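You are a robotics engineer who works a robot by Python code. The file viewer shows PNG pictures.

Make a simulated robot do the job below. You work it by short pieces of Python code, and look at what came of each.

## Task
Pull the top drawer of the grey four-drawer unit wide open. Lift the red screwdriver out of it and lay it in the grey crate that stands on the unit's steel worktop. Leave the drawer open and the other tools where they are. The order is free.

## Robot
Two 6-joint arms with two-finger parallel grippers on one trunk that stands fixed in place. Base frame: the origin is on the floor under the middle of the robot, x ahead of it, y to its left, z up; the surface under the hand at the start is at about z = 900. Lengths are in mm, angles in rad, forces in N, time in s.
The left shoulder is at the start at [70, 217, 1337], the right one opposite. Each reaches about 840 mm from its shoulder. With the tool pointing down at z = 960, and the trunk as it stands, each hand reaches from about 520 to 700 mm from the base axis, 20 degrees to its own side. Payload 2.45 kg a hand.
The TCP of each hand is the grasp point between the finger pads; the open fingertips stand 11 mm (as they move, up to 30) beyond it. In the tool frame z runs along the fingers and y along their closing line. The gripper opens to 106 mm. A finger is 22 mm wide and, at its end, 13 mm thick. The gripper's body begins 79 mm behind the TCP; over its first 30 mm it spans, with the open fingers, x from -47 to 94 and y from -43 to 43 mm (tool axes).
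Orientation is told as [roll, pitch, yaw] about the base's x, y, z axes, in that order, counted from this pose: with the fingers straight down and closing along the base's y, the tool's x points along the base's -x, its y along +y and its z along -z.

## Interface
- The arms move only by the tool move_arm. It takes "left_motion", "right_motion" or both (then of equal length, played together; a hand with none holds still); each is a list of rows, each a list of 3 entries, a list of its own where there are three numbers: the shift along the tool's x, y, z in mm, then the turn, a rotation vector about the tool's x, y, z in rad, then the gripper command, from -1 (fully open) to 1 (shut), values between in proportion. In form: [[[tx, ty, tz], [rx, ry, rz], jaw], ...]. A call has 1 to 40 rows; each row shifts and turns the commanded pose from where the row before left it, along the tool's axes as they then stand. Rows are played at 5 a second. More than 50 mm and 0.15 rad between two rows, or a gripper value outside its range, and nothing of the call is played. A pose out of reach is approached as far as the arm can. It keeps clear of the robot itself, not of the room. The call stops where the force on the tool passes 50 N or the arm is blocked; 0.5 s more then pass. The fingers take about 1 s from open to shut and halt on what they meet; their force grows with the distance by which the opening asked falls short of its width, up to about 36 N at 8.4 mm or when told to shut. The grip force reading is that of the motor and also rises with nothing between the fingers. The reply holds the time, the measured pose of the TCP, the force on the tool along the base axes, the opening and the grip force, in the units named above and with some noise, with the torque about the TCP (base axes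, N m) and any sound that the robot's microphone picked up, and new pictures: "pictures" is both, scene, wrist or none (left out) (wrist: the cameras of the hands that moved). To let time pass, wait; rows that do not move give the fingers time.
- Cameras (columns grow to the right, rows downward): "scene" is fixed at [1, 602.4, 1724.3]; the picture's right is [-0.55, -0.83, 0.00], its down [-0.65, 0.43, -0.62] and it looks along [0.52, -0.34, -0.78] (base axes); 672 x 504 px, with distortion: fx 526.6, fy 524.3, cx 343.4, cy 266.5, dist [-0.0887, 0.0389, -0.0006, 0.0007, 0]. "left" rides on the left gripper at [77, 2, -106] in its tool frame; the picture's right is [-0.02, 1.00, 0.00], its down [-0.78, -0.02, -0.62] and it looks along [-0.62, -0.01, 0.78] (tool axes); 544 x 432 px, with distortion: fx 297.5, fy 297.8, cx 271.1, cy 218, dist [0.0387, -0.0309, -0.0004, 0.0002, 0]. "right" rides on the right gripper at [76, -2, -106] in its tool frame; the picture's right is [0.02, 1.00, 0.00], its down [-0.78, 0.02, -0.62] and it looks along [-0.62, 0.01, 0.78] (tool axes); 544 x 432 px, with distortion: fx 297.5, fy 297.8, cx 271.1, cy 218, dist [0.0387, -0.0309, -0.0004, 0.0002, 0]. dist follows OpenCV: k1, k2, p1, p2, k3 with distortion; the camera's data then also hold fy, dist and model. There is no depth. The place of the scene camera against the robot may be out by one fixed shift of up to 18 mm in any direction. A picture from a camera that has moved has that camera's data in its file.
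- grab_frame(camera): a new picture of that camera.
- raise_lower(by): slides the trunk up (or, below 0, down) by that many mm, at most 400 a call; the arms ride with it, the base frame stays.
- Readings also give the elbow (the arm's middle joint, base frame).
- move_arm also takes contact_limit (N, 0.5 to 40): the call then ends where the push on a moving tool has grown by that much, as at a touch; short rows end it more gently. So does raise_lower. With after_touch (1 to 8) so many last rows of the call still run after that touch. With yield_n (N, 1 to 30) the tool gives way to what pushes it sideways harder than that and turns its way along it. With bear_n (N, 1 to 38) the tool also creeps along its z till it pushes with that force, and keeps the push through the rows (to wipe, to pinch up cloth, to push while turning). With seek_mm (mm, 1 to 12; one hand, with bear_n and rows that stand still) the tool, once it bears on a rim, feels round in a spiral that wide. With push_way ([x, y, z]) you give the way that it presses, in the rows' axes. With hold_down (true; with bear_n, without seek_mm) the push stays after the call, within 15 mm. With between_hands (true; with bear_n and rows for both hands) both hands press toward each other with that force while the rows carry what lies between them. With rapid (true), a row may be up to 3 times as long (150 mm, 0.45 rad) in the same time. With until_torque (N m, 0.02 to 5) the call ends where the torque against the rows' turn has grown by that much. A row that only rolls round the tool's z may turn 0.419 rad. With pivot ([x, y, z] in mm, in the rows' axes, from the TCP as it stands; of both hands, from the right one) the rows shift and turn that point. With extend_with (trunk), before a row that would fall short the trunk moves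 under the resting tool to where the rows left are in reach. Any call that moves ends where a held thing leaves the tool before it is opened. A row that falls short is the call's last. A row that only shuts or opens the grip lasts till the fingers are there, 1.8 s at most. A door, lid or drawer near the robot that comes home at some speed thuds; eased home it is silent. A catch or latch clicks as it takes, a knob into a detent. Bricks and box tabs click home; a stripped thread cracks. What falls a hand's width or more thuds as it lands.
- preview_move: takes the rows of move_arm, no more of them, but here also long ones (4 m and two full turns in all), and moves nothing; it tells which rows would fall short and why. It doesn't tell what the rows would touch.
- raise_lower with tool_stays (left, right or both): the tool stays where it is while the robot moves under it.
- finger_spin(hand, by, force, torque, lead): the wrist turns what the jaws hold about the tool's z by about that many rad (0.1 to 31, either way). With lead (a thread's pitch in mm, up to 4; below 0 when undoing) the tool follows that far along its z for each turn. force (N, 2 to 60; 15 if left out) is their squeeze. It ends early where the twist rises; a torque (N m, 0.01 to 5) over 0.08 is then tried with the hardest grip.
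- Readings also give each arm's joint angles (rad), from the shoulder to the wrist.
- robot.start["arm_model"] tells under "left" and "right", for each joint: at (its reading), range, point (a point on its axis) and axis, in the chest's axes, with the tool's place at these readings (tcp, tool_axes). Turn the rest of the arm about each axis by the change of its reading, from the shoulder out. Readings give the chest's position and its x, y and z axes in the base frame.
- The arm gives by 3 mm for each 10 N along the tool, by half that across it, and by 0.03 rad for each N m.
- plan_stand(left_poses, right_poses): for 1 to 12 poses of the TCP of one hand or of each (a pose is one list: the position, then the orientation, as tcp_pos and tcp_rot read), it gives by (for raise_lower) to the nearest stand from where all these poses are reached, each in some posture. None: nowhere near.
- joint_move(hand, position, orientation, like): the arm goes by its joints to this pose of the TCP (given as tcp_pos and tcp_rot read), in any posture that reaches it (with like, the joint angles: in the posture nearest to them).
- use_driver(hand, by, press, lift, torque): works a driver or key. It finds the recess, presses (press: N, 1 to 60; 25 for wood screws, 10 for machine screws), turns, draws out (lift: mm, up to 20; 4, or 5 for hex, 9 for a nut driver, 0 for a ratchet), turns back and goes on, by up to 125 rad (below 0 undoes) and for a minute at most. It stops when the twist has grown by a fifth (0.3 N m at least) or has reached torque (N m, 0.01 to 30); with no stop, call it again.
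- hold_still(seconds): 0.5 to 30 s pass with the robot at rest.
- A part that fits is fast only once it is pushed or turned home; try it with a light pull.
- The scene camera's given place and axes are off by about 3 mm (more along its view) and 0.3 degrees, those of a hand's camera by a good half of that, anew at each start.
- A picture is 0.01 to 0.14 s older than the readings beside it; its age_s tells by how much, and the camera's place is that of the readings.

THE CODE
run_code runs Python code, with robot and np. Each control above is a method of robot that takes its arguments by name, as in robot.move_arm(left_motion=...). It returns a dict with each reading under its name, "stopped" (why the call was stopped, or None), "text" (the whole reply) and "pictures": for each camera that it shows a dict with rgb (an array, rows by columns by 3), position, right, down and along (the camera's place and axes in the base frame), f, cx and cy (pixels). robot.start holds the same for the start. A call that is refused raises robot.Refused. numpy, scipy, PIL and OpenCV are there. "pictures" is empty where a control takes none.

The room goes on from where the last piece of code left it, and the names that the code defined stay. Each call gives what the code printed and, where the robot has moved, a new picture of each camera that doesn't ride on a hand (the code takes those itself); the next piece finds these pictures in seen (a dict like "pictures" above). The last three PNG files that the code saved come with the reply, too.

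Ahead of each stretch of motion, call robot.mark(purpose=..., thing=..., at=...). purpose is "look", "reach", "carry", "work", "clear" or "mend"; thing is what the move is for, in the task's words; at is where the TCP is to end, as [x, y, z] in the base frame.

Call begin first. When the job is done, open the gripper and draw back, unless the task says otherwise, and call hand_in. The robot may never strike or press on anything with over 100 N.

Request:
begin()

```text
The code runs in /workdir/runs/start0.
clock: 0.0
left_tcp_pos: [641.6, 217.2, 1090.2]
left_tcp_rot: [-0.002, 0.002, 0.001]
left_contact_force: [-0.1, -0.2, 0.0]
left_torque: [-0.01, 0.04, 0.01]
left_opening: 106.1
left_grip_force: 0.1
left_joint angles: [0.977, 0.0, 0.0, 1.049, 0.0, -2.023, 0.002]
left_elbow: [334.7, 217.2, 1195.2]
right_tcp_pos: [640.3, -216.4, 1025.1]
right_tcp_rot: [0.001, 0.002, -0.001]
right_contact_force: [0.0, -0.2, 0.3]
right_torque: [-0.02, -0.01, 0.01]
right_opening: 106.1
right_grip_force: 0.1
right_joint angles: [0.894, 0.0, 0.0, 0.993, 0.0, -1.883, 0.0]
right_elbow: [318.0, -218.1, 1174.7]
trunk travel left (down, up): [-810.0, 130.0]
chest position: [5.4, -0.9, 1337.1]
chest axes: [[1.0, 0.0, -0.0042], [0.0, 1.0, 0.0], [0.0042, 0.0, 1.0]]
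at 0 s; pictures: scene
```

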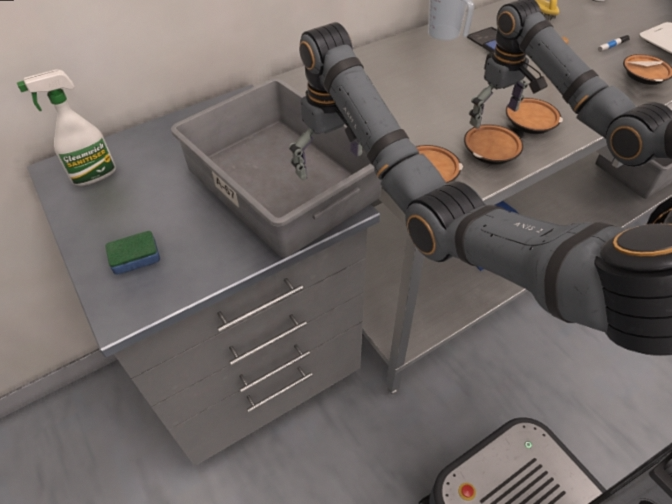

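```python
import numpy as np, cv2, json
from PIL import Image
s=robot.start
print({k:v for k,v in s.items() if k not in('pictures','text')})
P={}
for c in ['scene','left','right']:
    r=robot.grab_frame(camera=c)
    p=r['pictures'][c]; P[c]=p
    print(c,{k:v for k,v in p.items() if k!='rgb'})
    Image.fromarray(p['rgb']).resize((p['rgb'].shape[1]*2,p['rgb'].shape[0]*2),Image.LANCZOS).save(c+'0.png')
```

```text
{'stopped': None, 'clock': 0.0, 'left_tcp_pos': [641.6, 217.2, 1090.2], 'left_tcp_rot': [-0.002, 0.002, 0.001], 'left_contact_force': [-0.1, -0.2, 0.0], 'left_torque': [-0.01, 0.04, 0.01], 'left_opening': 106.1, 'left_grip_force': 0.1, 'left_joint angles': [0.977, 0.0, 0.0, 1.049, 0.0, -2.023, 0.002], 'left_elbow': [334.7, 217.2, 1195.2], 'right_tcp_pos': [640.3, -216.4, 1025.1], 'right_tcp_rot': [0.001, 0.002, -0.001], 'right_contact_force': [0.0, -0.2, 0.3], 'right_torque': [-0.02, -0.01, 0.01], 'right_opening': 106.1, 'right_grip_force': 0.1, 'right_joint angles': [0.894, 0.0, 0.0, 0.993, 0.0, -1.883, 0.0], 'right_elbow': [318.0, -218.1, 1174.7], 'trunk travel left (down, up)': [-810.0, 130.0], 'chest position': [5.4, -0.9, 1337.1], 'chest axes': [[1.0, 0.0, -0.0042], [0.0, 1.0, 0.0], [0.0042, 0.0, 1.0]], 'arm_model': {'left': {'at': [0.97721, 0.00035, 0.0, 1.04877, 0.0007, -2.02284, 0.00122], 'range': [[-1.15192, 2.96706], [-0.40143, 2.56563], [0.0, 0.0], [0.03491, 2.51327], [-2.86234, 2.86234], [-2.00713, 0.95993], [-3.00197, 3.00197]], 'point': [[64.4, 147.6, 0.7], [64.4, 216.6, 0.7], [138.6, 216.7, -48.9], [328.2, 216.8, -140.1], [433.8, 216.8, -120.9], [630.3, 216.8, -23.6], [630.7, 216.8, -78.6]], 'axis': [[0.0, -1.0, 0.0], [0.5558, 0.0, 0.8313], [0.0, 0.0, 0.0], [0.0003, -1.0, -0.0002], [-0.8963, -0.0002, -0.4434], [0.0, -1.0, 0.0005], [-0.0074, 0.0005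, 1.0]], 'slides': [False, False, False, False, False, False, False], 'tcp': [631.9, 216.7, -240.6], 'tool_axes': [[-1.0, -0.0012, -0.0074], [-0.0012, 1.0, -0.0005], [0.0074, -0.0005, -1.0]]}, 'right': {'at': [0.89291, 0.0, 0.0, 0.99362, 0.0, -1.88356, 0.0], 'range': [[-1.15192, 2.96706], [-0.40143, 2.56563], [0.0, 0.0], [0.03491, 2.51327], [-2.86234, 2.86234], [-2.00713, 0.95993], [-3.00197, 3.00197]], 'point': [[64.4, -147.7, 0.7], [64.4, -216.7, 0.7], [134.1, -216.7, -55.0], [315.4, -216.7, -161.8], [422.7, -216.7, -157.4], [630.7, -216.7, -88.4], [631.2, -216.7, -143.4]], 'axis': [[0.0, -1.0, 0.0], [-0.6238, 0.0, -0.7816], [0.0, 0.0, 0.0], [0.0, -1.0, 0.0], [0.9492, 0.0, 0.3146], [0.0, -1.0, 0.0], [0.0074, 0.0, -1.0]], 'slides': [False, False, False, False, False, False, False], 'tcp': [632.3, -216.7, -305.4], 'tool_axes': [[-1.0, 0.0, -0.0074], [0.0, 1.0, 0.0], [0.0074, 0.0, -1.0]]}}}
scene {'position': array([1.0000e+00, 6.0240e+02, 1.7243e+03]), 'right': array([-0.5534, -0.8329,  0.    ]), 'down': array([-0.6525,  0.4336, -0.6214]), 'along': array([ 0.5176, -0.3439, -0.7835]), 'f': 526.6, 'cx': 343.4, 'cy': 266.5, 'fy': 524.3, 'dist': array([-0.0887,  0.0389, -0.0006,  0.0007,  0.    ]), 'model': 'radial', 'age_s': 0.068}
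left {'position': array([ 564.3,  218.8, 1195.6]), 'right': array([ 0.0194,  0.9998, -0.0012]), 'down': array([ 0.7834, -0.0145,  0.6214]), 'along': array([ 0.6213, -0.013 , -0.7835]), 'f': 297.5, 'cx': 271.1, 'cy': 218.0, 'fy': 297.8, 'dist': array([ 0.0387, -0.0309, -0.0004,  0.0002,  0.    ]), 'model': 'radial', 'age_s': 0.04}
right {'position': array([ 564.8, -217.3, 1131.9]), 'right': array([-2.220e-02,  9.998e-01, -8.000e-04]), 'down': array([0.7842, 0.0179, 0.6203]), 'along': array([ 0.6201,  0.0131, -0.7844]), 'f': 297.5, 'cx': 271.1, 'cy': 218.0, 'fy': 297.8, 'dist': array([ 0.0387, -0.0309, -0.0004,  0.0002,  0.    ]), 'model': 'radial', 'age_s': 0.035}
at 0 s; pictures: scene0.png, left0.png, right0.png
```

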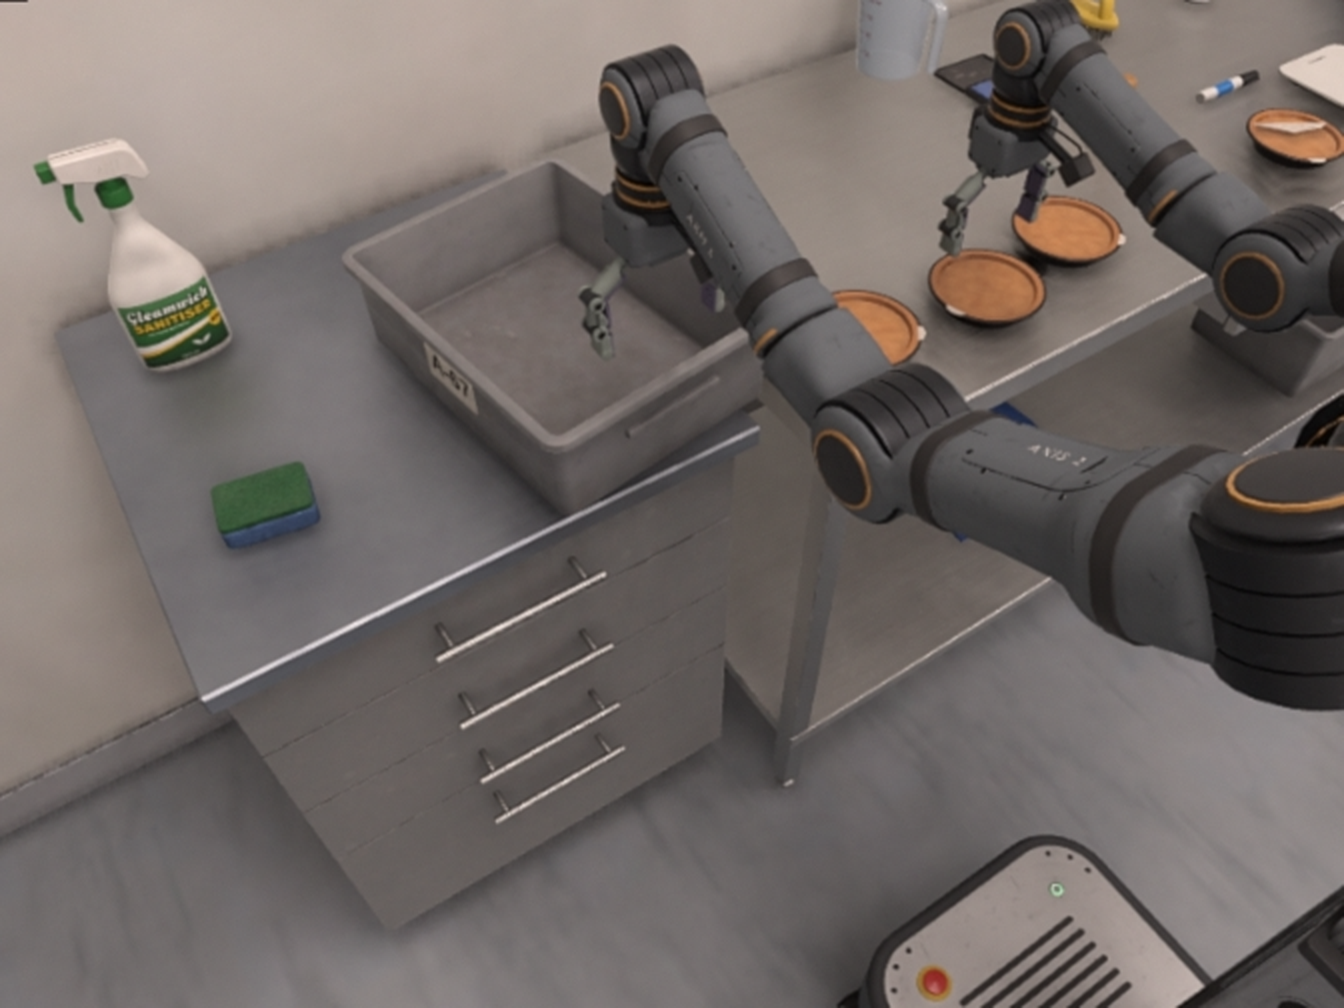

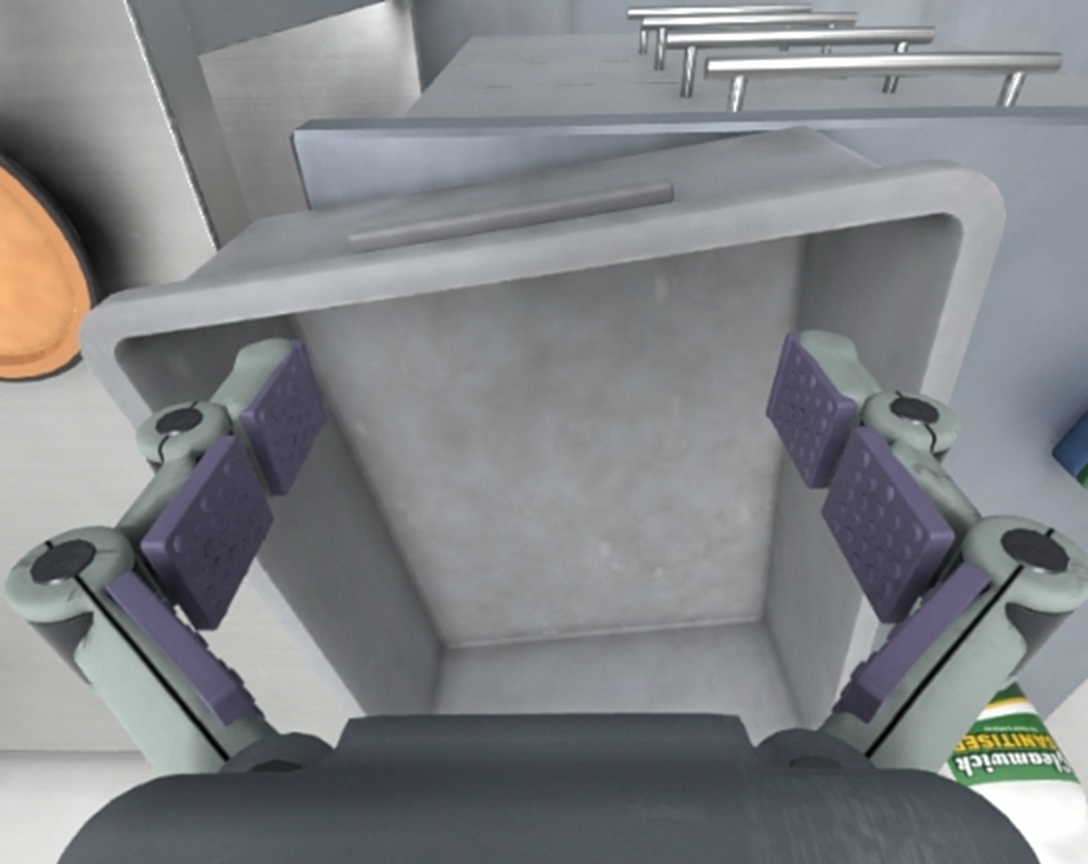

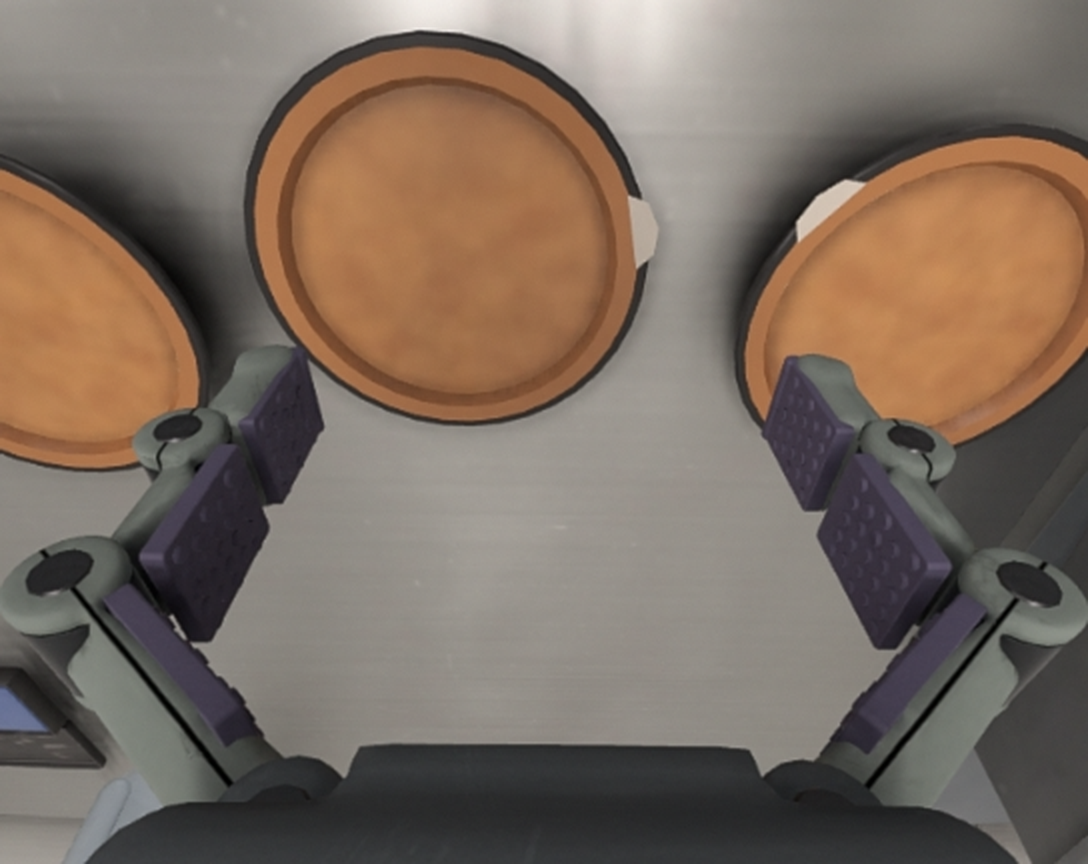

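```python
from scipy.spatial.transform import Rotation as Rot
def Kd(p): return np.array([[p['f'],0,p['cx']],[0,p.get('fy',p['f']),p['cy']],[0,0,1.]]), np.array(p['dist'],float)
def ray(p,u,v):
    K,d=Kd(p)
    x,y=cv2.undistortPointsIter(np.array([[[u,v]]],float),K,d,None,None,(3,100,1e-9))[0,0]
    r=np.array(p['right'])*x+np.array(p['down'])*y+np.array(p['along'])
    return np.array(p['position'],float), r/np.linalg.norm(r)
def proj(p,X):
    K,d=Kd(p); X=np.atleast_2d(X)-np.array(p['position'])
    C=np.stack([X@np.array(p['right']),X@np.array(p['down']),X@np.array(p['along'])],1)
    return cv2.projectPoints(C.astype(float),np.zeros(3),np.zeros(3),K,d)[0][:,0]
def onplane(p,u,v,val,ax=2):
    o,r=ray(p,u,v); return o+r*(val-o[ax])/r[ax]
def tri(*obs):
    A=np.zeros((3,3));b=np.zeros(3);R=[]
    for p,u,v in obs:
        o,r=ray(p,u,v);M=np.eye(3)-np.outer(r,r);A+=M;b+=M@o;R.append((o,M))
    X=np.linalg.solve(A,b); return X.round(1),[round(float(np.linalg.norm(M@(X-o))),1) for o,M in R]
def crop(p,box,s,name):
    im=Image.fromarray(p['rgb']).crop(box); im=im.resize((im.width*s,im.height*s),Image.BICUBIC); im.save(name)
S,L=P['scene'],P['left']
h=lambda u:u/2-0.25
for n,a,b in [('h1 right',(606,575),(706,68)),('h1 left',(438,659),(1060,61)),('h2 r',(612,647),(667,40)),('h2 l',(461,725),(934,35)),
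 ('top corner r',(757,428),(296,131)),('crate rim near-left',(556,445),(985,185)),('post base r',(573,560),(736,108))]:
    print(n,tri((S,h(a[0]),h(a[1])),(L,h(b[0]),h(b[1]))))
crop(S,(190,250,340,360),8,'a.png'); crop(L,(300,0,544,100),5,'b.png')
```

```text
h1 right (array([611.5, 306. , 805.5]), [3.2, 3.2])
h1 left (array([612.2, 503.2, 806.7]), [0.9, 0.9])
h2 r (array([611.7, 307.7, 660.1]), [2.9, 2.9])
h2 l (array([612.8, 504.3, 664.7]), [1.4, 1.4])
top corner r (array([619.2, 106.6, 910. ]), [4.1, 4.1])
crate rim near-left (array([ 615. ,  337.8, 1024.9]), [0.2, 0.2])
post base r (array([633.5, 326.6, 819.9]), [2.8, 2.8])
at 0 s; pictures: a.png, b.png
```

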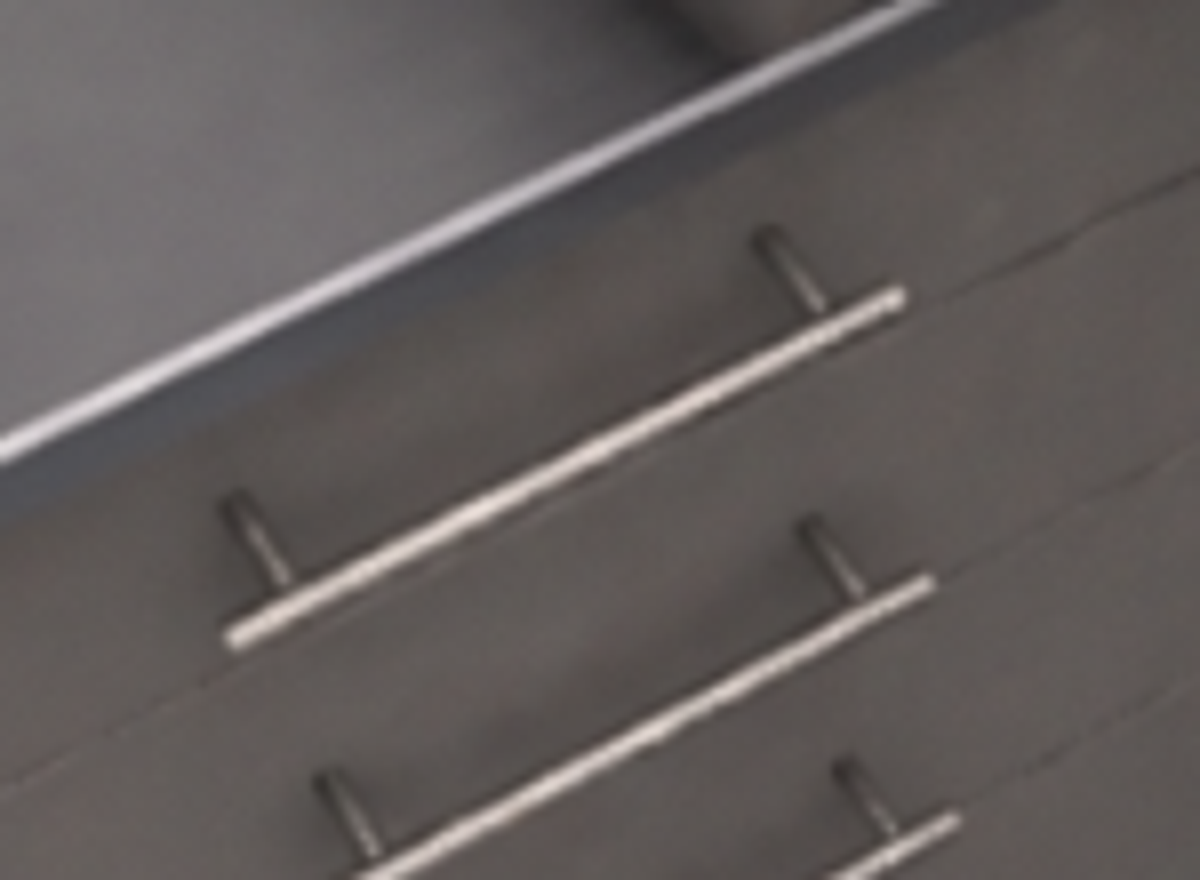

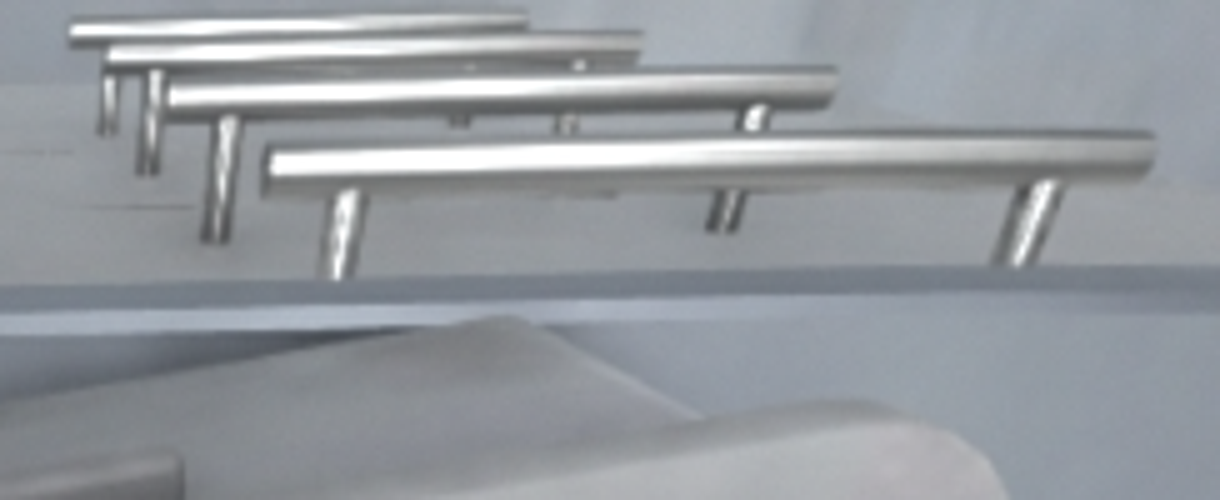

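```python
print(tri((S,302.4,286.5),(L,352.7,33.5)),tri((S,218,329.5),(L,530.1,30.1)))
for uv in [(302.4,286.5),(218,329.5),(284.75,278.5),(218.5,311.75)]: print(onplane(S,*uv,806).round(1))
print('h2 post base',tri((S,190+806/8-.5,250+520/8-.5),(L,300+215/5-.5,242/5-.5)),tri((S,190+326/8-.5,250+775/8-.5),(L,300+722/5-.5,232/5-.5)))
for n,uv in [('top FL',(205,698)),('top FR',(757,428)),('top BL',(57,330))]: print(n,onplane(S,h(uv[0]),h(uv[1]),900).round(1))
for n,uv in [('gap1 L',(268,756)),('gap1 R',(727,518)),('gap2 L',(305,812)),('bottom L',(392,930)),('bottom R',(721,738))]: print(n,onplane(S,h(uv[0]),h(uv[1]),650,0).round(1))
for n,uv in [('rim NL',(556,447)),('rim FL',(345,257)),('rim FR',(553,160))]: print(n,onplane(S,h(uv[0]),h(uv[1]),1022).round(1))
for n,uv in [('base1',(1040,840)),('base2',(880,960)),('base3',(1210,975))]: print(n,onplane(S,h(uv[0]),h(uv[1]),280).round(1))
AM=s['arm_model']['left']
chest=np.array(s['chest position']); CA=np.array(s['chest axes']).T
def fk(q,M=AM,full=False):
    R=np.eye(3);t=np.zeros(3);pts=[]
    for i in range(7):
        a=np.array(M['axis'][i]);p=np.array(M['point'][i])
        pts.append(R@p+t)
        if np.linalg.norm(a)<.5: continue
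        Ri=Rot.from_rotvec(a/np.linalg.norm(a)*(q[i]-M['at'][i])).as_matrix()
        t=R@(p-Ri@p)+t;R=R@Ri
    X=chest+CA@(R@np.array(M['tcp'])+t); Rt=CA@R@np.array(M['tool_axes']).T
    if full: return X,Rt,[chest+CA@p for p in pts]
    return X,Rt
print(fk(s['left_joint angles'],full=True))
```

```text
(array([611.5, 305.9, 807.8]), [2.5, 2.5]) (array([612.5, 504.5, 805.9]), [0.5, 0.5])
[610.5 303.8 806. ]
[612.  504.3 806. ]
[650.6 324.9 806. ]
[651.2 484.6 806. ]
h2 post base (array([648.9, 326.3, 666.1]), [1.3, 1.3]) (array([651. , 485.1, 661.7]), [0.4, 0.4])
top FL [628.1 709.8 900. ]
top FR [626.   96.2 900. ]
top BL [1239.1  707.5  900. ]
gap1 L [650.  697.  733.1]
gap1 R [650.  113.2 731.9]
gap2 L [650.  699.1 592.5]
bottom L [650.  696.6 159.1]
bottom R [650.  104.  145.7]
rim NL [ 615.6  338.  1022. ]
rim FL [ 996.4  391.9 1022. ]
rim FR [1035.5  109.7 1022. ]
base1 [ 202.8 -141.1  280. ]
base2 [201.8 159.2 280. ]
base3 [ -67.4 -195.1  280. ]
(array([ 636.22703347,  215.72453037, 1093.79663368]), array([[-1.00003024e+00, -1.99970916e-03,  3.05992167e-03],
       [-1.99623316e-03,  9.99998844e-01, -6.69664999e-05],
       [-3.06038371e-03, -6.42043690e-05, -1.00003164e+00]]), [array([  69.80294,  146.7    , 1337.52952]), array([  69.80294,  215.7    , 1337.52952]), array([ 143.7841614 ,  215.76876203, 1287.60232632]), array([ 332.98181644,  215.79585485, 1195.56626035]), array([ 438.66207737,  215.76886444, 1214.3248566 ]), array([ 635.56881579,  215.73056127, 1310.80347092]), array([ 635.730111  ,  215.75437798, 1255.80177294])])
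at 0 s; pictures: none, as the robot has not moved
```

```python
from scipy.optimize import least_squares
idx=[0,1,3,4,5,6]
rng=np.array(AM['range'])
def ik(X,R,q0,by=0,lim=False):
    X=np.array(X,float)-[0,0,by]
    def f(v):
        q=np.zeros(7);q[idx]=v;x,r=fk(q)
        return np.r_[(x-X)/200,Rot.from_matrix(r@R.T).as_rotvec()]
    o=least_squares(f,np.array(q0)[idx])
    q=np.zeros(7);q[idx]=o.x
    return q,np.linalg.norm(o.fun)
def Rh(a,sg):
    z=np.array([np.cos(a),0,-np.sin(a)]);x=np.array([0,sg,0.]);return np.stack([x,np.cross(z,x),z],1)
R0=np.diag([-1.,1,-1])
def rpy2R(r): return Rot.from_euler('xyz',r).as_matrix()@R0
def R2rpy(R): return Rot.from_matrix(R@R0.T).as_euler('xyz')
np.set_printoptions(suppress=True,precision=2,linewidth=160)
q00=np.array(s['left_joint angles'])
for by in [0,-120]:
  for a in [30,45,55]:
    sg=1
    R=Rh(np.radians(a),sg);q=q00.copy()
    X0,Ra=fk(q00)
    rv=Rot.from_matrix(R@Ra.T).as_rotvec()
    for t in np.linspace(0,1,8):
        q,e=ik(X0+t*(np.array([540,405,870])-X0),Rot.from_rotvec(rv*t).as_matrix()@Ra,q,by*t)
    print('by',by,'a',a)
    for x in [605,500,400,300,250,200,150]:
        q,e=ik([x,405,812],R,q,by)
        ok=np.all((q>=rng[:,0]-1e-6)&(q<=rng[:,1]+1e-6))
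        print('  ',x,q,round(e,3),ok,(fk(q,full=True)[2][3]+[0,0,by]).round())
```

```text
by 0 a 30
   605 [ 0.15  0.39  0.    0.98  1.38 -0.24 -2.63] 0.0 True [ 140.  328. 1069.]
   500 [-0.25  0.5   0.    1.37  1.31 -0.13 -2.39] 0.0 True [  33.  360. 1078.]
   400 [-0.6   0.62  0.    1.58  0.66  0.07 -1.61] 0.0 True [ -42.  389. 1121.]
   300 [-0.9   0.7   0.    1.67  0.9   0.31 -1.79] 0.0 True [ -91.  407. 1173.]
   250 [-1.03  0.71  0.    1.68  0.86  0.43 -1.74] 0.0 True [-109.  409. 1196.]
   200 [-1.13  0.69  0.    1.66  0.79  0.54 -1.69] 0.0 True [-125.  405. 1214.]
   150 [-1.21  0.65  0.    1.62  0.69  0.65 -1.62] 0.0 False [-141.  397. 1227.]
by 0 a 45
   605 [ 0.21  0.4   0.    1.05  0.68 -0.55 -1.95] 0.0 True [ 156.  332. 1076.]
   500 [-0.21  0.55  0.    1.46  0.65 -0.49 -1.69] 0.0 True [  47.  372. 1083.]
   400 [-0.59  0.73  0.    1.7   0.45 -0.31 -1.28] 0.0 True [ -28.  414. 1136.]
   300 [-0.96  0.9   0.    1.83 -0.72 -0.21  0.03] 0.0 True [ -65.  448. 1207.]
   250 [-1.12  0.94  0.    1.86 -1.27 -0.29  0.6 ] 0.0 True [ -75.  457. 1235.]
   200 [-1.26  0.95  0.    1.86 -1.57 -0.38  0.89] 0.0 False [ -87.  457. 1256.]
   150 [-1.36  0.9   0.    1.84 -1.81 -0.45  1.08] 0.0 False [-104.  449. 1270.]
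by 0 a 55
   605 [ 0.3   0.39  0.    1.02  0.56 -0.77 -1.87] 0.0 True [ 180.  330. 1084.]
   500 [-0.13  0.55  0.    1.47  0.61 -0.75 -1.65] 0.0 True [  67.  372. 1083.]
   400 [-0.53  0.76  0.    1.74  0.57 -0.56 -1.36] 0.0 True [ -12.  422. 1137.]
   300 [-0.95  1.02  0.    1.9   0.02 -0.33 -0.57] 0.0 True [ -40.  469. 1223.]
   250 [-1.16  1.13  0.    1.94 -0.58 -0.34  0.11] 0.0 False [ -33.  485. 1260.]
   200 [-1.34  1.19  0.    1.96 -0.99 -0.42  0.54] 0.0 False [ -30.  492. 1283.]
   150 [-1.46  1.15  0.    1.95 -1.25 -0.48  0.75] 0.0 False [ -46.  488. 1294.]
by -120 a 30
   605 [-0.01  0.57  0.    1.5   0.65 -0.46 -1.66] 0.0 True [ 98. 376. 967.]
   500 [-0.46  0.88  0.    1.82  0.16 -0.29 -0.85] 0.0 True [  11.  444. 1034.]
   400 [-1.13  1.57  0.    2.01 -1.02 -0.74  0.88] 0.021 True [  83.  513. 1191.]
   300 [-1.46  1.57  0.    2.05 -1.25 -1.1   1.  ] 0.119 False [  73.  513. 1188.]
   250 [-1.62  1.57  0.    2.05 -1.35 -1.24  1.04] 0.125 False [  68.  513. 1188.]
   200 [-1.78  1.57  0.    2.04 -1.43 -1.36  1.08] 0.104 False [  64.  513. 1189.]
   150 [-1.92  1.57  0.    2.02 -1.5  -1.46  1.11] 0.06 False [  60.  513. 1190.]
by -120 a 45
   605 [ 0.12  0.57  0.    1.5   0.6  -0.84 -1.63] 0.0 True [129. 376. 972.]
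   500 [-0.36  0.93  0.    1.86  0.6  -0.64 -1.18] 0.0 True [  36.  455. 1042.]
   400 [-0.97  1.57  0.    2.06 -0.39 -0.58  0.34] 0.114 True [  86.  513. 1193.]
   300 [-1.35  1.57  0.    2.16 -0.88 -0.96  0.69] 0.264 False [  76.  513. 1189.]
   250 [-1.55  1.57  0.    2.16 -1.07 -1.12  0.82] 0.283 False [  71.  513. 1188.]
   200 [-1.73  1.57  0.    2.14 -1.22 -1.25  0.91] 0.272 False [  65.  513. 1188.]
   150 [-1.9   1.57  0.    2.11 -1.34 -1.35  0.99] 0.234 False [  60.  513. 1189.]
by -120 a 55
   605 [ 0.24  0.54  0.    1.43  0.57 -1.08 -1.65] 0.0 True [159. 368. 976.]
   500 [-0.23  0.89  0.    1.83  0.72 -0.92 -1.32] 0.0 True [  57.  447. 1028.]
   400 [-0.83  1.57  0.    2.07  0.28 -0.57 -0.25] 0.119 True [  90.  513. 1196.]
   300 [-1.19  1.57  0.    2.24 -0.37 -0.9   0.29] 0.324 False [  81.  513. 1190.]
   250 [-1.43  1.57  0.    2.26 -0.7  -1.06  0.51] 0.365 False [  74.  513. 1188.]
   200 [-1.66  1.57  0.    2.24 -0.96 -1.18  0.7 ] 0.369 False [  67.  513. 1188.]
   150 [-1.85  1.57  0.    2.19 -1.16 -1.28  0.84] 0.341 False [  62.  513. 1189.]
at 0 s; pictures: none, as the robot has not moved
```

```python
def Rh2(a,b,sg=1): return Rh(a,sg)@Rot.from_rotvec([0,b*sg,0]).as_matrix()
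res=[]
for by in [-40,0,40]:
  for a in [0,10,20,30,40,50]:
   for b in [-20,0,20]:
    for gy in [405]:
     R=Rh2(np.radians(a),np.radians(b))
     best=None
     for q0 in ([0.15,.39,0,.98,.7,-.5,-1.9],[0.15,.39,0,.98,-.7,.5,-.5],[0.15,.39,0,.98,-.7,-.5,-.5]):
      q=np.array(q0);Q=[];xm=None
      for x in range(600,140,-25):
        q,e=ik([x,gy,810],R,q,by)
        ok=np.all((q>=rng[:,0]-1e-6)&(q<=rng[:,1]+1e-6)) and e<1e-3
        if not ok: break
        Q.append(q);xm=x
      if len(Q)>2:
        Q=np.array(Q);r=(xm,round(np.abs(np.diff(Q,axis=0)).max(),2),round(np.abs(Q[:,5]).min(),2),Q[0].round(2),Q[-1].round(2))
        if best is None or r[:2]<best[:2]: best=r
     if best and best[0]<=250: print(by,a,b,gy,*best)
```

```text
-40 0 20 405 150 0.14 0.6 [ 0.19  0.21  0.    0.76 -2.61 -0.62  1.34] [-0.99  0.3   0.    1.38 -2.49 -1.18  1.48]
-40 10 0 405 200 0.11 0.37 [ 0.1   0.38  0.    0.92 -0.26  0.4  -0.97] [-1.05  0.57  0.    1.5   0.54  0.94 -1.52]
-40 10 20 405 150 0.11 0.35 [ 0.09  0.24  0.    1.01 -2.22 -0.35  0.92] [-1.11  0.36  0.    1.56 -2.36 -0.99  1.33]
-40 20 -20 405 200 0.14 0.57 [ 0.24  0.5   0.    0.75 -0.98  0.72 -0.23] [-1.12  0.83  0.    1.48  0.33  0.91 -1.19]
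-40 20 0 405 225 0.37 0.12 [ 0.05  0.41  0.    1.1  -1.02  0.19 -0.17] [-1.13  0.71  0.    1.68  0.8   0.7  -1.69]
-40 20 20 405 200 0.1 0.25 [ 0.06  0.26  0.    1.17 -1.28 -0.25 -0.06] [-1.13  0.46  0.    1.78 -2.03 -0.73  0.99]
-40 30 -20 405 250 0.22 0.41 [ 0.22  0.53  0.    0.88 -1.34  0.68  0.19] [-1.15  1.04  0.    1.64  0.52  0.65 -1.18]
-40 30 20 405 225 0.12 0.39 [ 0.06  0.28  0.    1.26 -0.52 -0.39 -0.85] [-1.14  0.57  0.    1.93 -1.55 -0.62  0.55]
-40 40 20 405 250 0.13 0.6 [ 0.11  0.28  0.    1.3  -0.25 -0.6  -1.17] [-1.11  0.7   0.    2.04 -1.   -0.65  0.07]
-40 50 20 405 250 0.13 0.77 [ 0.19  0.28  0.    1.29 -0.14 -0.81 -1.34] [-1.12  0.85  0.    2.12 -0.61 -0.77 -0.19]
0 10 0 405 225 0.18 0.52 [ 0.28  0.33  0.    0.54 -0.25  0.61 -1.07] [-0.86  0.48  0.    1.31  0.37  0.93 -1.42]
0 10 20 405 150 0.15 0.46 [ 0.22  0.21  0.    0.69 -2.56 -0.49  1.24] [-0.97  0.3   0.    1.36 -2.48 -1.01  1.42]
0 20 0 405 150 0.16 0.24 [ 0.16  0.36  0.    0.85 -0.62  0.3  -0.65] [-1.09  0.54  0.    1.43  0.47  0.86 -1.48]
0 20 20 405 150 0.12 0.25 [ 0.14  0.23  0.    0.93  1.21  0.25 -2.57] [-1.08  0.35  0.    1.55  0.83  0.81 -1.91]
0 30 -20 405 150 0.2 0.52 [ 0.38  0.46  0.    0.55 -1.22  0.74 -0.1 ] [-1.13  0.78  0.    1.42  0.18  0.84 -1.07]
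0 30 0 405 200 1.17 0.03 [ 0.13  0.39  0.    1.   -1.75  0.24  0.5 ] [-1.13  0.68  0.    1.66  0.77  0.54 -1.67]
0 30 20 405 175 0.12 0.27 [ 0.13  0.24  0.    1.06 -0.81 -0.27 -0.59] [-1.12  0.43  0.    1.73 -1.94 -0.61  0.86]
0 40 -20 405 225 0.22 0.39 [ 0.37  0.48  0.    0.67 -1.57  0.75  0.3 ] [-1.1   0.97  0.    1.59  0.23  0.5  -0.9 ]
0 40 0 405 250 0.56 0.12 [ 0.16  0.4   0.    1.06  0.8  -0.43 -2.05] [-1.09  0.85  0.    1.8  -1.69 -0.29  0.93]
0 40 20 405 200 0.13 0.47 [ 0.16  0.25  0.    1.12 -0.35 -0.47 -1.09] [-1.12  0.53  0.    1.88 -1.35 -0.53  0.3 ]
0 50 -20 405 250 0.37 0.28 [ 0.44  0.48  0.    0.66 -1.85  0.85  0.58] [-1.1   1.13  0.    1.68  0.15  0.3  -0.64]
0 50 0 405 250 0.36 0.25 [ 0.23  0.4   0.    1.06  0.61 -0.66 -1.89] [-1.13  1.02  0.    1.9  -0.88 -0.29  0.29]
0 50 20 405 200 0.12 0.59 [ 0.22  0.25  0.    1.12 -0.2  -0.68 -1.3 ] [-1.14  0.63  0.    1.99 -0.85 -0.59 -0.13]
40 20 0 405 150 0.28 0.38 [ 0.4   0.31  0.    0.34 -0.42  0.55 -0.97] [-0.93  0.45  0.    1.22  0.31  0.91 -1.38]
40 20 20 405 150 0.19 0.34 [ 0.31  0.2   0.    0.55  0.63  0.39 -2.  ] [-0.94  0.29  0.    1.34  0.7   0.84 -1.8 ]
40 30 0 405 150 0.28 0.14 [ 0.26  0.34  0.    0.7  -1.11  0.27 -0.23] [-1.05  0.53  0.    1.43  0.43  0.66 -1.45]
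40 30 20 405 150 0.18 0.2 [ 0.23  0.21  0.    0.78 -1.51 -0.2   0.1 ] [-1.03  0.34  0.    1.53 -2.21 -0.63  1.08]
40 40 0 405 150 0.52 0.02 [ 0.26  0.36  0.    0.81  1.06 -0.33 -2.4 ] [-1.14  0.63  0.    1.59  0.66  0.42 -1.6 ]
40 40 20 405 150 0.14 0.33 [ 0.24  0.22  0.    0.88 -0.55 -0.33 -0.91] [-1.1   0.41  0.    1.68 -1.79 -0.49  0.67]
40 50 0 405 175 0.52 0.12 [ 0.31  0.36  0.    0.83  0.7  -0.53 -2.06] [-1.15  0.77  0.    1.74 -1.73 -0.19  0.91]
40 50 20 405 150 0.14 0.46 [ 0.29  0.22  0.    0.9  -0.29 -0.53 -1.23] [-1.13  0.48  0.    1.81 -1.2  -0.46  0.1 ]
at 0 s; pictures: none, as the robot has not moved
```

```python
last=s
def pose(r=None,hand='left'):
    r=r or last
    return np.array(r[hand+'_tcp_pos'],float), rpy2R(r[hand+'_tcp_rot'])
def jaw(w): return float(np.clip(1-2*w/106,-1,1))
def rows_from(poses,jaws,X0,Ra):
    rows=[]
    for (X,R),j in zip(poses,jaws):
        rows.append([[float(v) for v in Ra.T@(X-X0)],[float(v) for v in Rot.from_matrix(Ra.T@R).as_rotvec()],float(j)]);X0,Ra=X,R
    return rows
def bez(C,t):
    C=[np.array(c,float) for c in C]
    while len(C)>1: C=[a*(1-t)+b*t for a,b in zip(C[:-1],C[1:])]
    return C[0]
def prof(n,ramp=3):
    w=np.array([min(1,(i+1)/(ramp+.0),(n-i)/(ramp+.0)) for i in range(n)]);return np.cumsum(w)/w.sum()
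def path(C,Ra,Rb,n,r0=0,r1=1,ramp=3):
    ts=np.linspace(0,1,400);pts=np.array([bez(C,t) for t in ts]);sl=np.r_[0,np.cumsum(np.linalg.norm(np.diff(pts,axis=0),axis=1))]
    rv=Rot.from_matrix(Rb@Ra.T).as_rotvec();out=[]
    for u in prof(n,ramp):
        t=np.interp(u*sl[-1],sl,ts);k=np.clip((u-r0)/(r1-r0),0,1)
        out.append((bez(C,t),Rot.from_rotvec(rv*k).as_matrix()@Ra))
    return out
def mx(rows): return max(np.linalg.norm(r[0]) for r in rows),max(np.linalg.norm(r[1]) for r in rows),len(rows)
def show(r):
    for k in ['stopped','clock','left_tcp_pos','left_tcp_rot','left_contact_force','left_torque','left_opening','left_grip_force','left_joint angles','left_elbow','chest position']: print(k,r.get(k))
    for k in r:
        if 'sound' in k: print(k,r[k])
Rg=Rh2(np.radians(35),np.radians(25))
bar=np.array([612,402,806.])
G=bar-14*Rg[:,2]; Pre=G-65*Rg[:,2]
X0,Ra=pose()
ps=path([X0,[500,260,1090],Pre-110*Rg[:,2],Pre],Ra,Rg,17,0,.92)
js=[jaw(106+(40-106)*min(1,(i+1)/12)) for i in range(17)]
rowsA=rows_from(ps,js,X0,Ra);print(mx(rowsA),G,Pre)
q=q00.copy()
for X,R in ps:
    q,e=ik(X,R,q);print(X.round(),(X+30*R[:,2]).round(),q,round(e,3))
print(robot.preview_move(left_motion=rowsA)['text'])
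pl=ps+[(G,Rg)]+[(G-[d,0,0],Rg) for d in range(25,480,25)]
print(robot.preview_move(left_motion=rows_from(pl,[0]*len(pl),X0,Ra))['text'])
for X,R in pl[17:]:
    q,e=ik(X,R,q);print(X.round(),q,round(e,3))
```

```text
(np.float64(24.39873988658243), np.float64(0.11886403140983047), 17) [601.61 396.08 813.28] [553.35 368.61 847.07]
[ 634.  220. 1090.] [ 634.  220. 1060.] [ 0.96 -0.    0.    1.07 -0.03 -2.02 -0.04] 0.0
[ 618.  225. 1088.] [ 619.  227. 1059.] [ 0.88 -0.01  0.    1.22 -0.09 -2.06 -0.12] 0.0
[ 596.  233. 1083.] [ 598.  237. 1053.] [ 0.76 -0.03  0.    1.4  -0.19 -2.08 -0.25] 0.0
[ 576.  242. 1074.] [ 579.  248. 1044.] [ 0.65 -0.05  0.    1.55 -0.29 -2.07 -0.39] 0.0
[ 557.  252. 1061.] [ 562.  260. 1032.] [ 0.53 -0.07  0.    1.68 -0.37 -2.02 -0.52] 0.0
[ 542.  262. 1045.] [ 548.  272. 1017.] [ 0.42 -0.09  0.    1.79 -0.44 -1.94 -0.63] 0.0
[ 529.  272. 1027.] [ 537.  283. 1000.] [ 0.3  -0.09  0.    1.87 -0.48 -1.84 -0.73] 0.0
[ 519.  283. 1007.] [529. 295. 981.] [ 0.19 -0.09  0.    1.92 -0.5  -1.71 -0.81] 0.0
[513. 293. 986.] [525. 306. 962.] [ 0.09 -0.07  0.    1.95 -0.51 -1.57 -0.86] 0.0
[509. 304. 964.] [523. 318. 941.] [-0.   -0.04  0.    1.95 -0.51 -1.42 -0.9 ] 0.0
[508. 315. 943.] [524. 329. 921.] [-0.07 -0.    0.    1.92 -0.51 -1.26 -0.92] 0.0
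[510. 325. 921.] [528. 339. 901.] [-0.13  0.04  0.    1.87 -0.51 -1.1  -0.93] 0.0
[516. 336. 900.] [535. 350. 881.] [-0.16  0.08  0.    1.8  -0.54 -0.94 -0.93] 0.0
[524. 347. 880.] [545. 360. 863.] [-0.16  0.13  0.    1.7  -0.57 -0.78 -0.92] 0.0
[537. 358. 862.] [559. 371. 846.] [-0.14  0.16  0.    1.59 -0.63 -0.65 -0.9 ] 0.0
[548. 365. 852.] [570. 378. 836.] [-0.09  0.17  0.    1.51 -0.64 -0.61 -0.87] 0.0
[553. 369. 847.] [576. 381. 831.] [-0.07  0.17  0.    1.47 -0.64 -0.6  -0.86] 0.0
left hand would fall short: row 1, 2, 3, 4, 5, 6, 11, 12, 13, 14, 15 (row 1: joint 5 at its end (1 is at the shoulder); short by 7.0 mm and 0.035 rad; another posture of the arm reaches the last pose; with extend_with the robot looks for a place from which the rows are in reach)
left hand would fall short: row 1, 2, 3, 4, 5, 6, 7, 8, 36, 37 (row 1: joint 5 at its end (1 is at the shoulder); short by 7.0 mm and 0.035 rad; the last pose is in reach with the trunk moved by 50.0 mm; with extend_with the robot looks for a place from which the rows are in reach)
[602. 396. 813.] [ 0.16  0.19  0.    1.09 -0.75 -0.45 -0.73] 0.0
[577. 396. 813.] [ 0.06  0.2   0.    1.2  -0.72 -0.47 -0.74] 0.0
[552. 396. 813.] [-0.03  0.22  0.    1.3  -0.71 -0.49 -0.73] 0.0
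[527. 396. 813.] [-0.12  0.23  0.    1.39 -0.71 -0.5  -0.71] 0.0
[502. 396. 813.] [-0.2   0.25  0.    1.47 -0.72 -0.51 -0.68] 0.0
[477. 396. 813.] [-0.28  0.27  0.    1.54 -0.74 -0.51 -0.63] 0.0
[452. 396. 813.] [-0.36  0.28  0.    1.6  -0.77 -0.52 -0.58] 0.0
[427. 396. 813.] [-0.44  0.3   0.    1.65 -0.81 -0.52 -0.51] 0.0
[402. 396. 813.] [-0.52  0.32  0.    1.7  -0.86 -0.52 -0.44] 0.0
[377. 396. 813.] [-0.6   0.33  0.    1.74 -0.93 -0.52 -0.35] 0.0
[352. 396. 813.] [-0.68  0.35  0.    1.77 -1.   -0.52 -0.26] 0.0
[327. 396. 813.] [-0.75  0.36  0.    1.8  -1.08 -0.52 -0.16] 0.0
[302. 396. 813.] [-0.82  0.37  0.    1.82 -1.16 -0.53 -0.05] 0.0
[277. 396. 813.] [-0.89  0.38  0.    1.84 -1.26 -0.53  0.05] 0.0
[252. 396. 813.] [-0.96  0.38  0.    1.85 -1.35 -0.54  0.17] 0.0
[227. 396. 813.] [-1.02  0.38  0.    1.85 -1.45 -0.56  0.28] 0.0
[202. 396. 813.] [-1.08  0.38  0.    1.85 -1.55 -0.57  0.39] 0.0
[177. 396. 813.] [-1.13  0.38  0.    1.83 -1.66 -0.59  0.5 ] 0.0
[152. 396. 813.] [-1.18  0.37  0.    1.82 -1.76 -0.62  0.6 ] 0.0
[127. 396. 813.] [-1.22  0.35  0.    1.79 -1.85 -0.64  0.7 ] 0.0
at 0 s; pictures: scene
```

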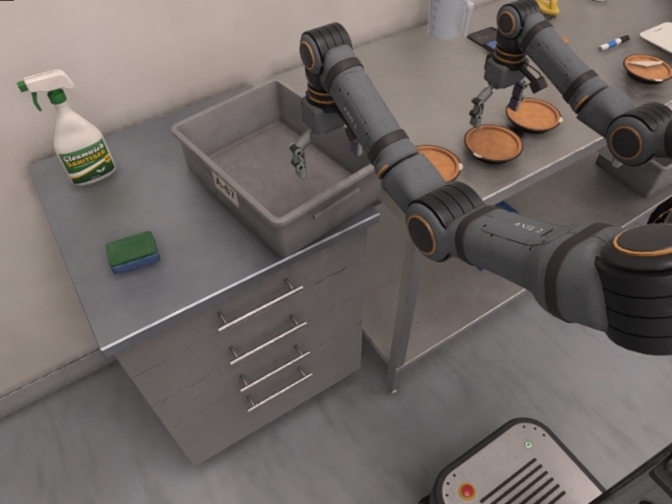

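```python
def hand_pts(w):
    pts=[]
    for sy in(-1,1):
        for x in(-11,11):
            pts+= [[x,sy*(w/2+13),30],[x,sy*(w/2),30],[x,sy*(w/2+22),-20],[x,sy*(w/4+50),-60]]
        for x in(-47,25,94): pts+=[[x,sy*43,-79],[x,sy*45,-130]]
    return np.array(pts,float)
def clear_unit(X,R,w):
    p=X+hand_pts(w)@R.T
    def dbox(lo,hi): return np.linalg.norm(np.maximum(0,np.maximum(np.array(lo)-p,p-np.array(hi))),axis=1).min()
    return round(dbox([608,40,900],[1040,400,1025])),round(dbox([622,96,870],[1240,710,902])),round(dbox([650,105,100],[1240,700,870]))
n=17
pp=path([X0,[500,300,1100],[445,345,930],Pre],Ra,Rg,n)
rv=Rot.from_matrix(Rg@Ra.T).as_rotvec()
ps=[]
for (X,_),u in zip(pp,prof(n)):
    k=min(1,u/.95)
    extra=0.22*np.sin(np.pi*u**.55)
    ps.append((X,Rot.from_rotvec([0,-extra,0]).as_matrix()@Rot.from_rotvec(rv*k).as_matrix()@Ra))
ws=[106+(40-106)*min(1,(i+1)/12) for i in range(n)]
rowsA=rows_from(ps,[jaw(w) for w in ws],X0,Ra);print(mx(rowsA))
q=q00.copy()
for (X,R),w in zip(ps,ws):
    q,e=ik(X,R,q);print(X.round(),q,round(e,3),clear_unit(X,R,w))
print(robot.preview_move(left_motion=rowsA)['text'])
```

```text
(np.float64(25.670738205709544), np.float64(0.13442616887924733), 17)
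[ 634.  222. 1091.] [ 0.89  0.    0.    1.2  -0.02 -2.   -0.04] 0.0 (33, 156, 190)
[ 619.  230. 1090.] [ 0.78 -0.    0.    1.39 -0.08 -2.   -0.12] 0.0 (29, 153, 188)
[ 598.  243. 1087.] [ 0.64 -0.01  0.    1.6  -0.15 -1.98 -0.23] 0.0 (26, 148, 186)
[ 577.  257. 1081.] [ 0.53 -0.01  0.    1.75 -0.22 -1.95 -0.35] 0.0 (27, 144, 183)
[ 557.  270. 1071.] [ 0.41 -0.01  0.    1.88 -0.28 -1.89 -0.45] 0.0 (41, 138, 179)
[ 539.  282. 1057.] [ 0.29 -0.    0.    1.97 -0.32 -1.81 -0.55] 0.0 (44, 134, 176)
[ 524.  294. 1041.] [ 0.18  0.01  0.    2.03 -0.35 -1.71 -0.62] 0.0 (49, 130, 172)
[ 511.  306. 1021.] [ 0.07  0.03  0.    2.07 -0.37 -1.59 -0.68] 0.0 (57, 127, 168)
[ 503.  317. 1000.] [-0.03  0.06  0.    2.08 -0.39 -1.46 -0.72] 0.0 (64, 123, 163)
[497. 327. 977.] [-0.11  0.09  0.    2.06 -0.41 -1.33 -0.75] 0.0 (69, 115, 156)
[496. 336. 953.] [-0.17  0.11  0.    2.01 -0.44 -1.19 -0.78] 0.0 (69, 101, 142)
[500. 344. 929.] [-0.2   0.13  0.    1.93 -0.47 -1.05 -0.8 ] 0.0 (66, 87, 126)
[507. 352. 905.] [-0.2   0.15  0.    1.83 -0.52 -0.91 -0.82] 0.0 (57, 72, 108)
[519. 358. 884.] [-0.19  0.16  0.    1.72 -0.57 -0.78 -0.84] 0.0 (45, 59, 90)
[535. 364. 864.] [-0.14  0.17  0.    1.6  -0.63 -0.65 -0.85] 0.0 (39, 43, 71)
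[547. 367. 852.] [-0.1   0.17  0.    1.51 -0.64 -0.61 -0.86] 0.0 (41, 31, 58)
[553. 369. 847.] [-0.07  0.17  0.    1.47 -0.64 -0.6  -0.86] 0.0 (42, 28, 52)
every row is in reach
at 0 s; pictures: scene
```

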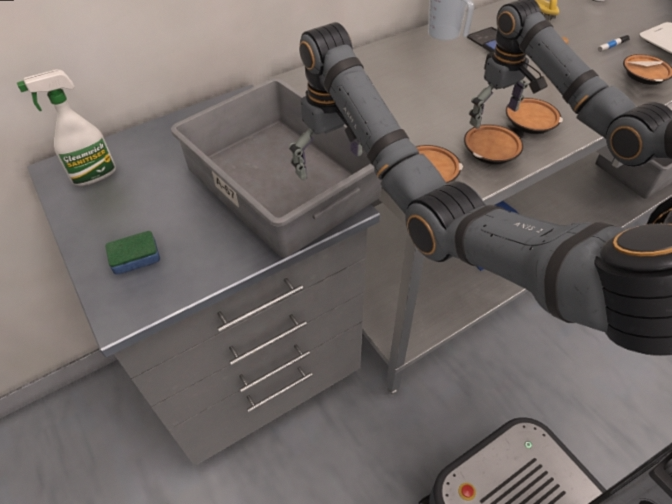

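```python
robot.mark(purpose='reach',thing='handle of the top drawer',at=[float(v) for v in G])
last=robot.move_arm(left_motion=rowsA,pictures='both');show(last)
L1=last['pictures']['left'];S1=last['pictures']['scene']
def mark(p,pts,name,sc=2):
    im=cv2.resize(p['rgb'],None,fx=sc,fy=sc,interpolation=cv2.INTER_CUBIC).copy()
    if len(pts):
      for u,v in proj(p,np.array(pts,float)):
        cv2.circle(im,(int((u+.5)*sc),int((v+.5)*sc)),3,(0,255,0),1)
    Image.fromarray(im).save(name)
mark(L1,[[612,y,806] for y in (305,325,365,405,445,485,504)]+[[651,325,806],[651,485,806]],'a.png')
print(pose()[0]-Pre,Rot.from_matrix(pose()[1]@Rg.T).as_rotvec())
```

```text
stopped None
clock 4.7
left_tcp_pos [552.2, 368.6, 849.3]
left_tcp_rot [1.008, 0.244, -1.207]
left_contact_force [0.1, 0.3, 0.4]
left_torque [0.0, 0.0, 0.02]
left_opening 40.2
left_grip_force 0.0
left_joint angles [-0.086, 0.171, 0.0, 1.497, -0.639, -0.604, -0.864]
left_elbow [76.0, 266.1, 1046.4]
chest position [3.4, 1.7, 1337.5]
[-1.15 -0.01  2.23] [ 0. -0. -0.]
at 5 s; pictures: scene, a.png
```

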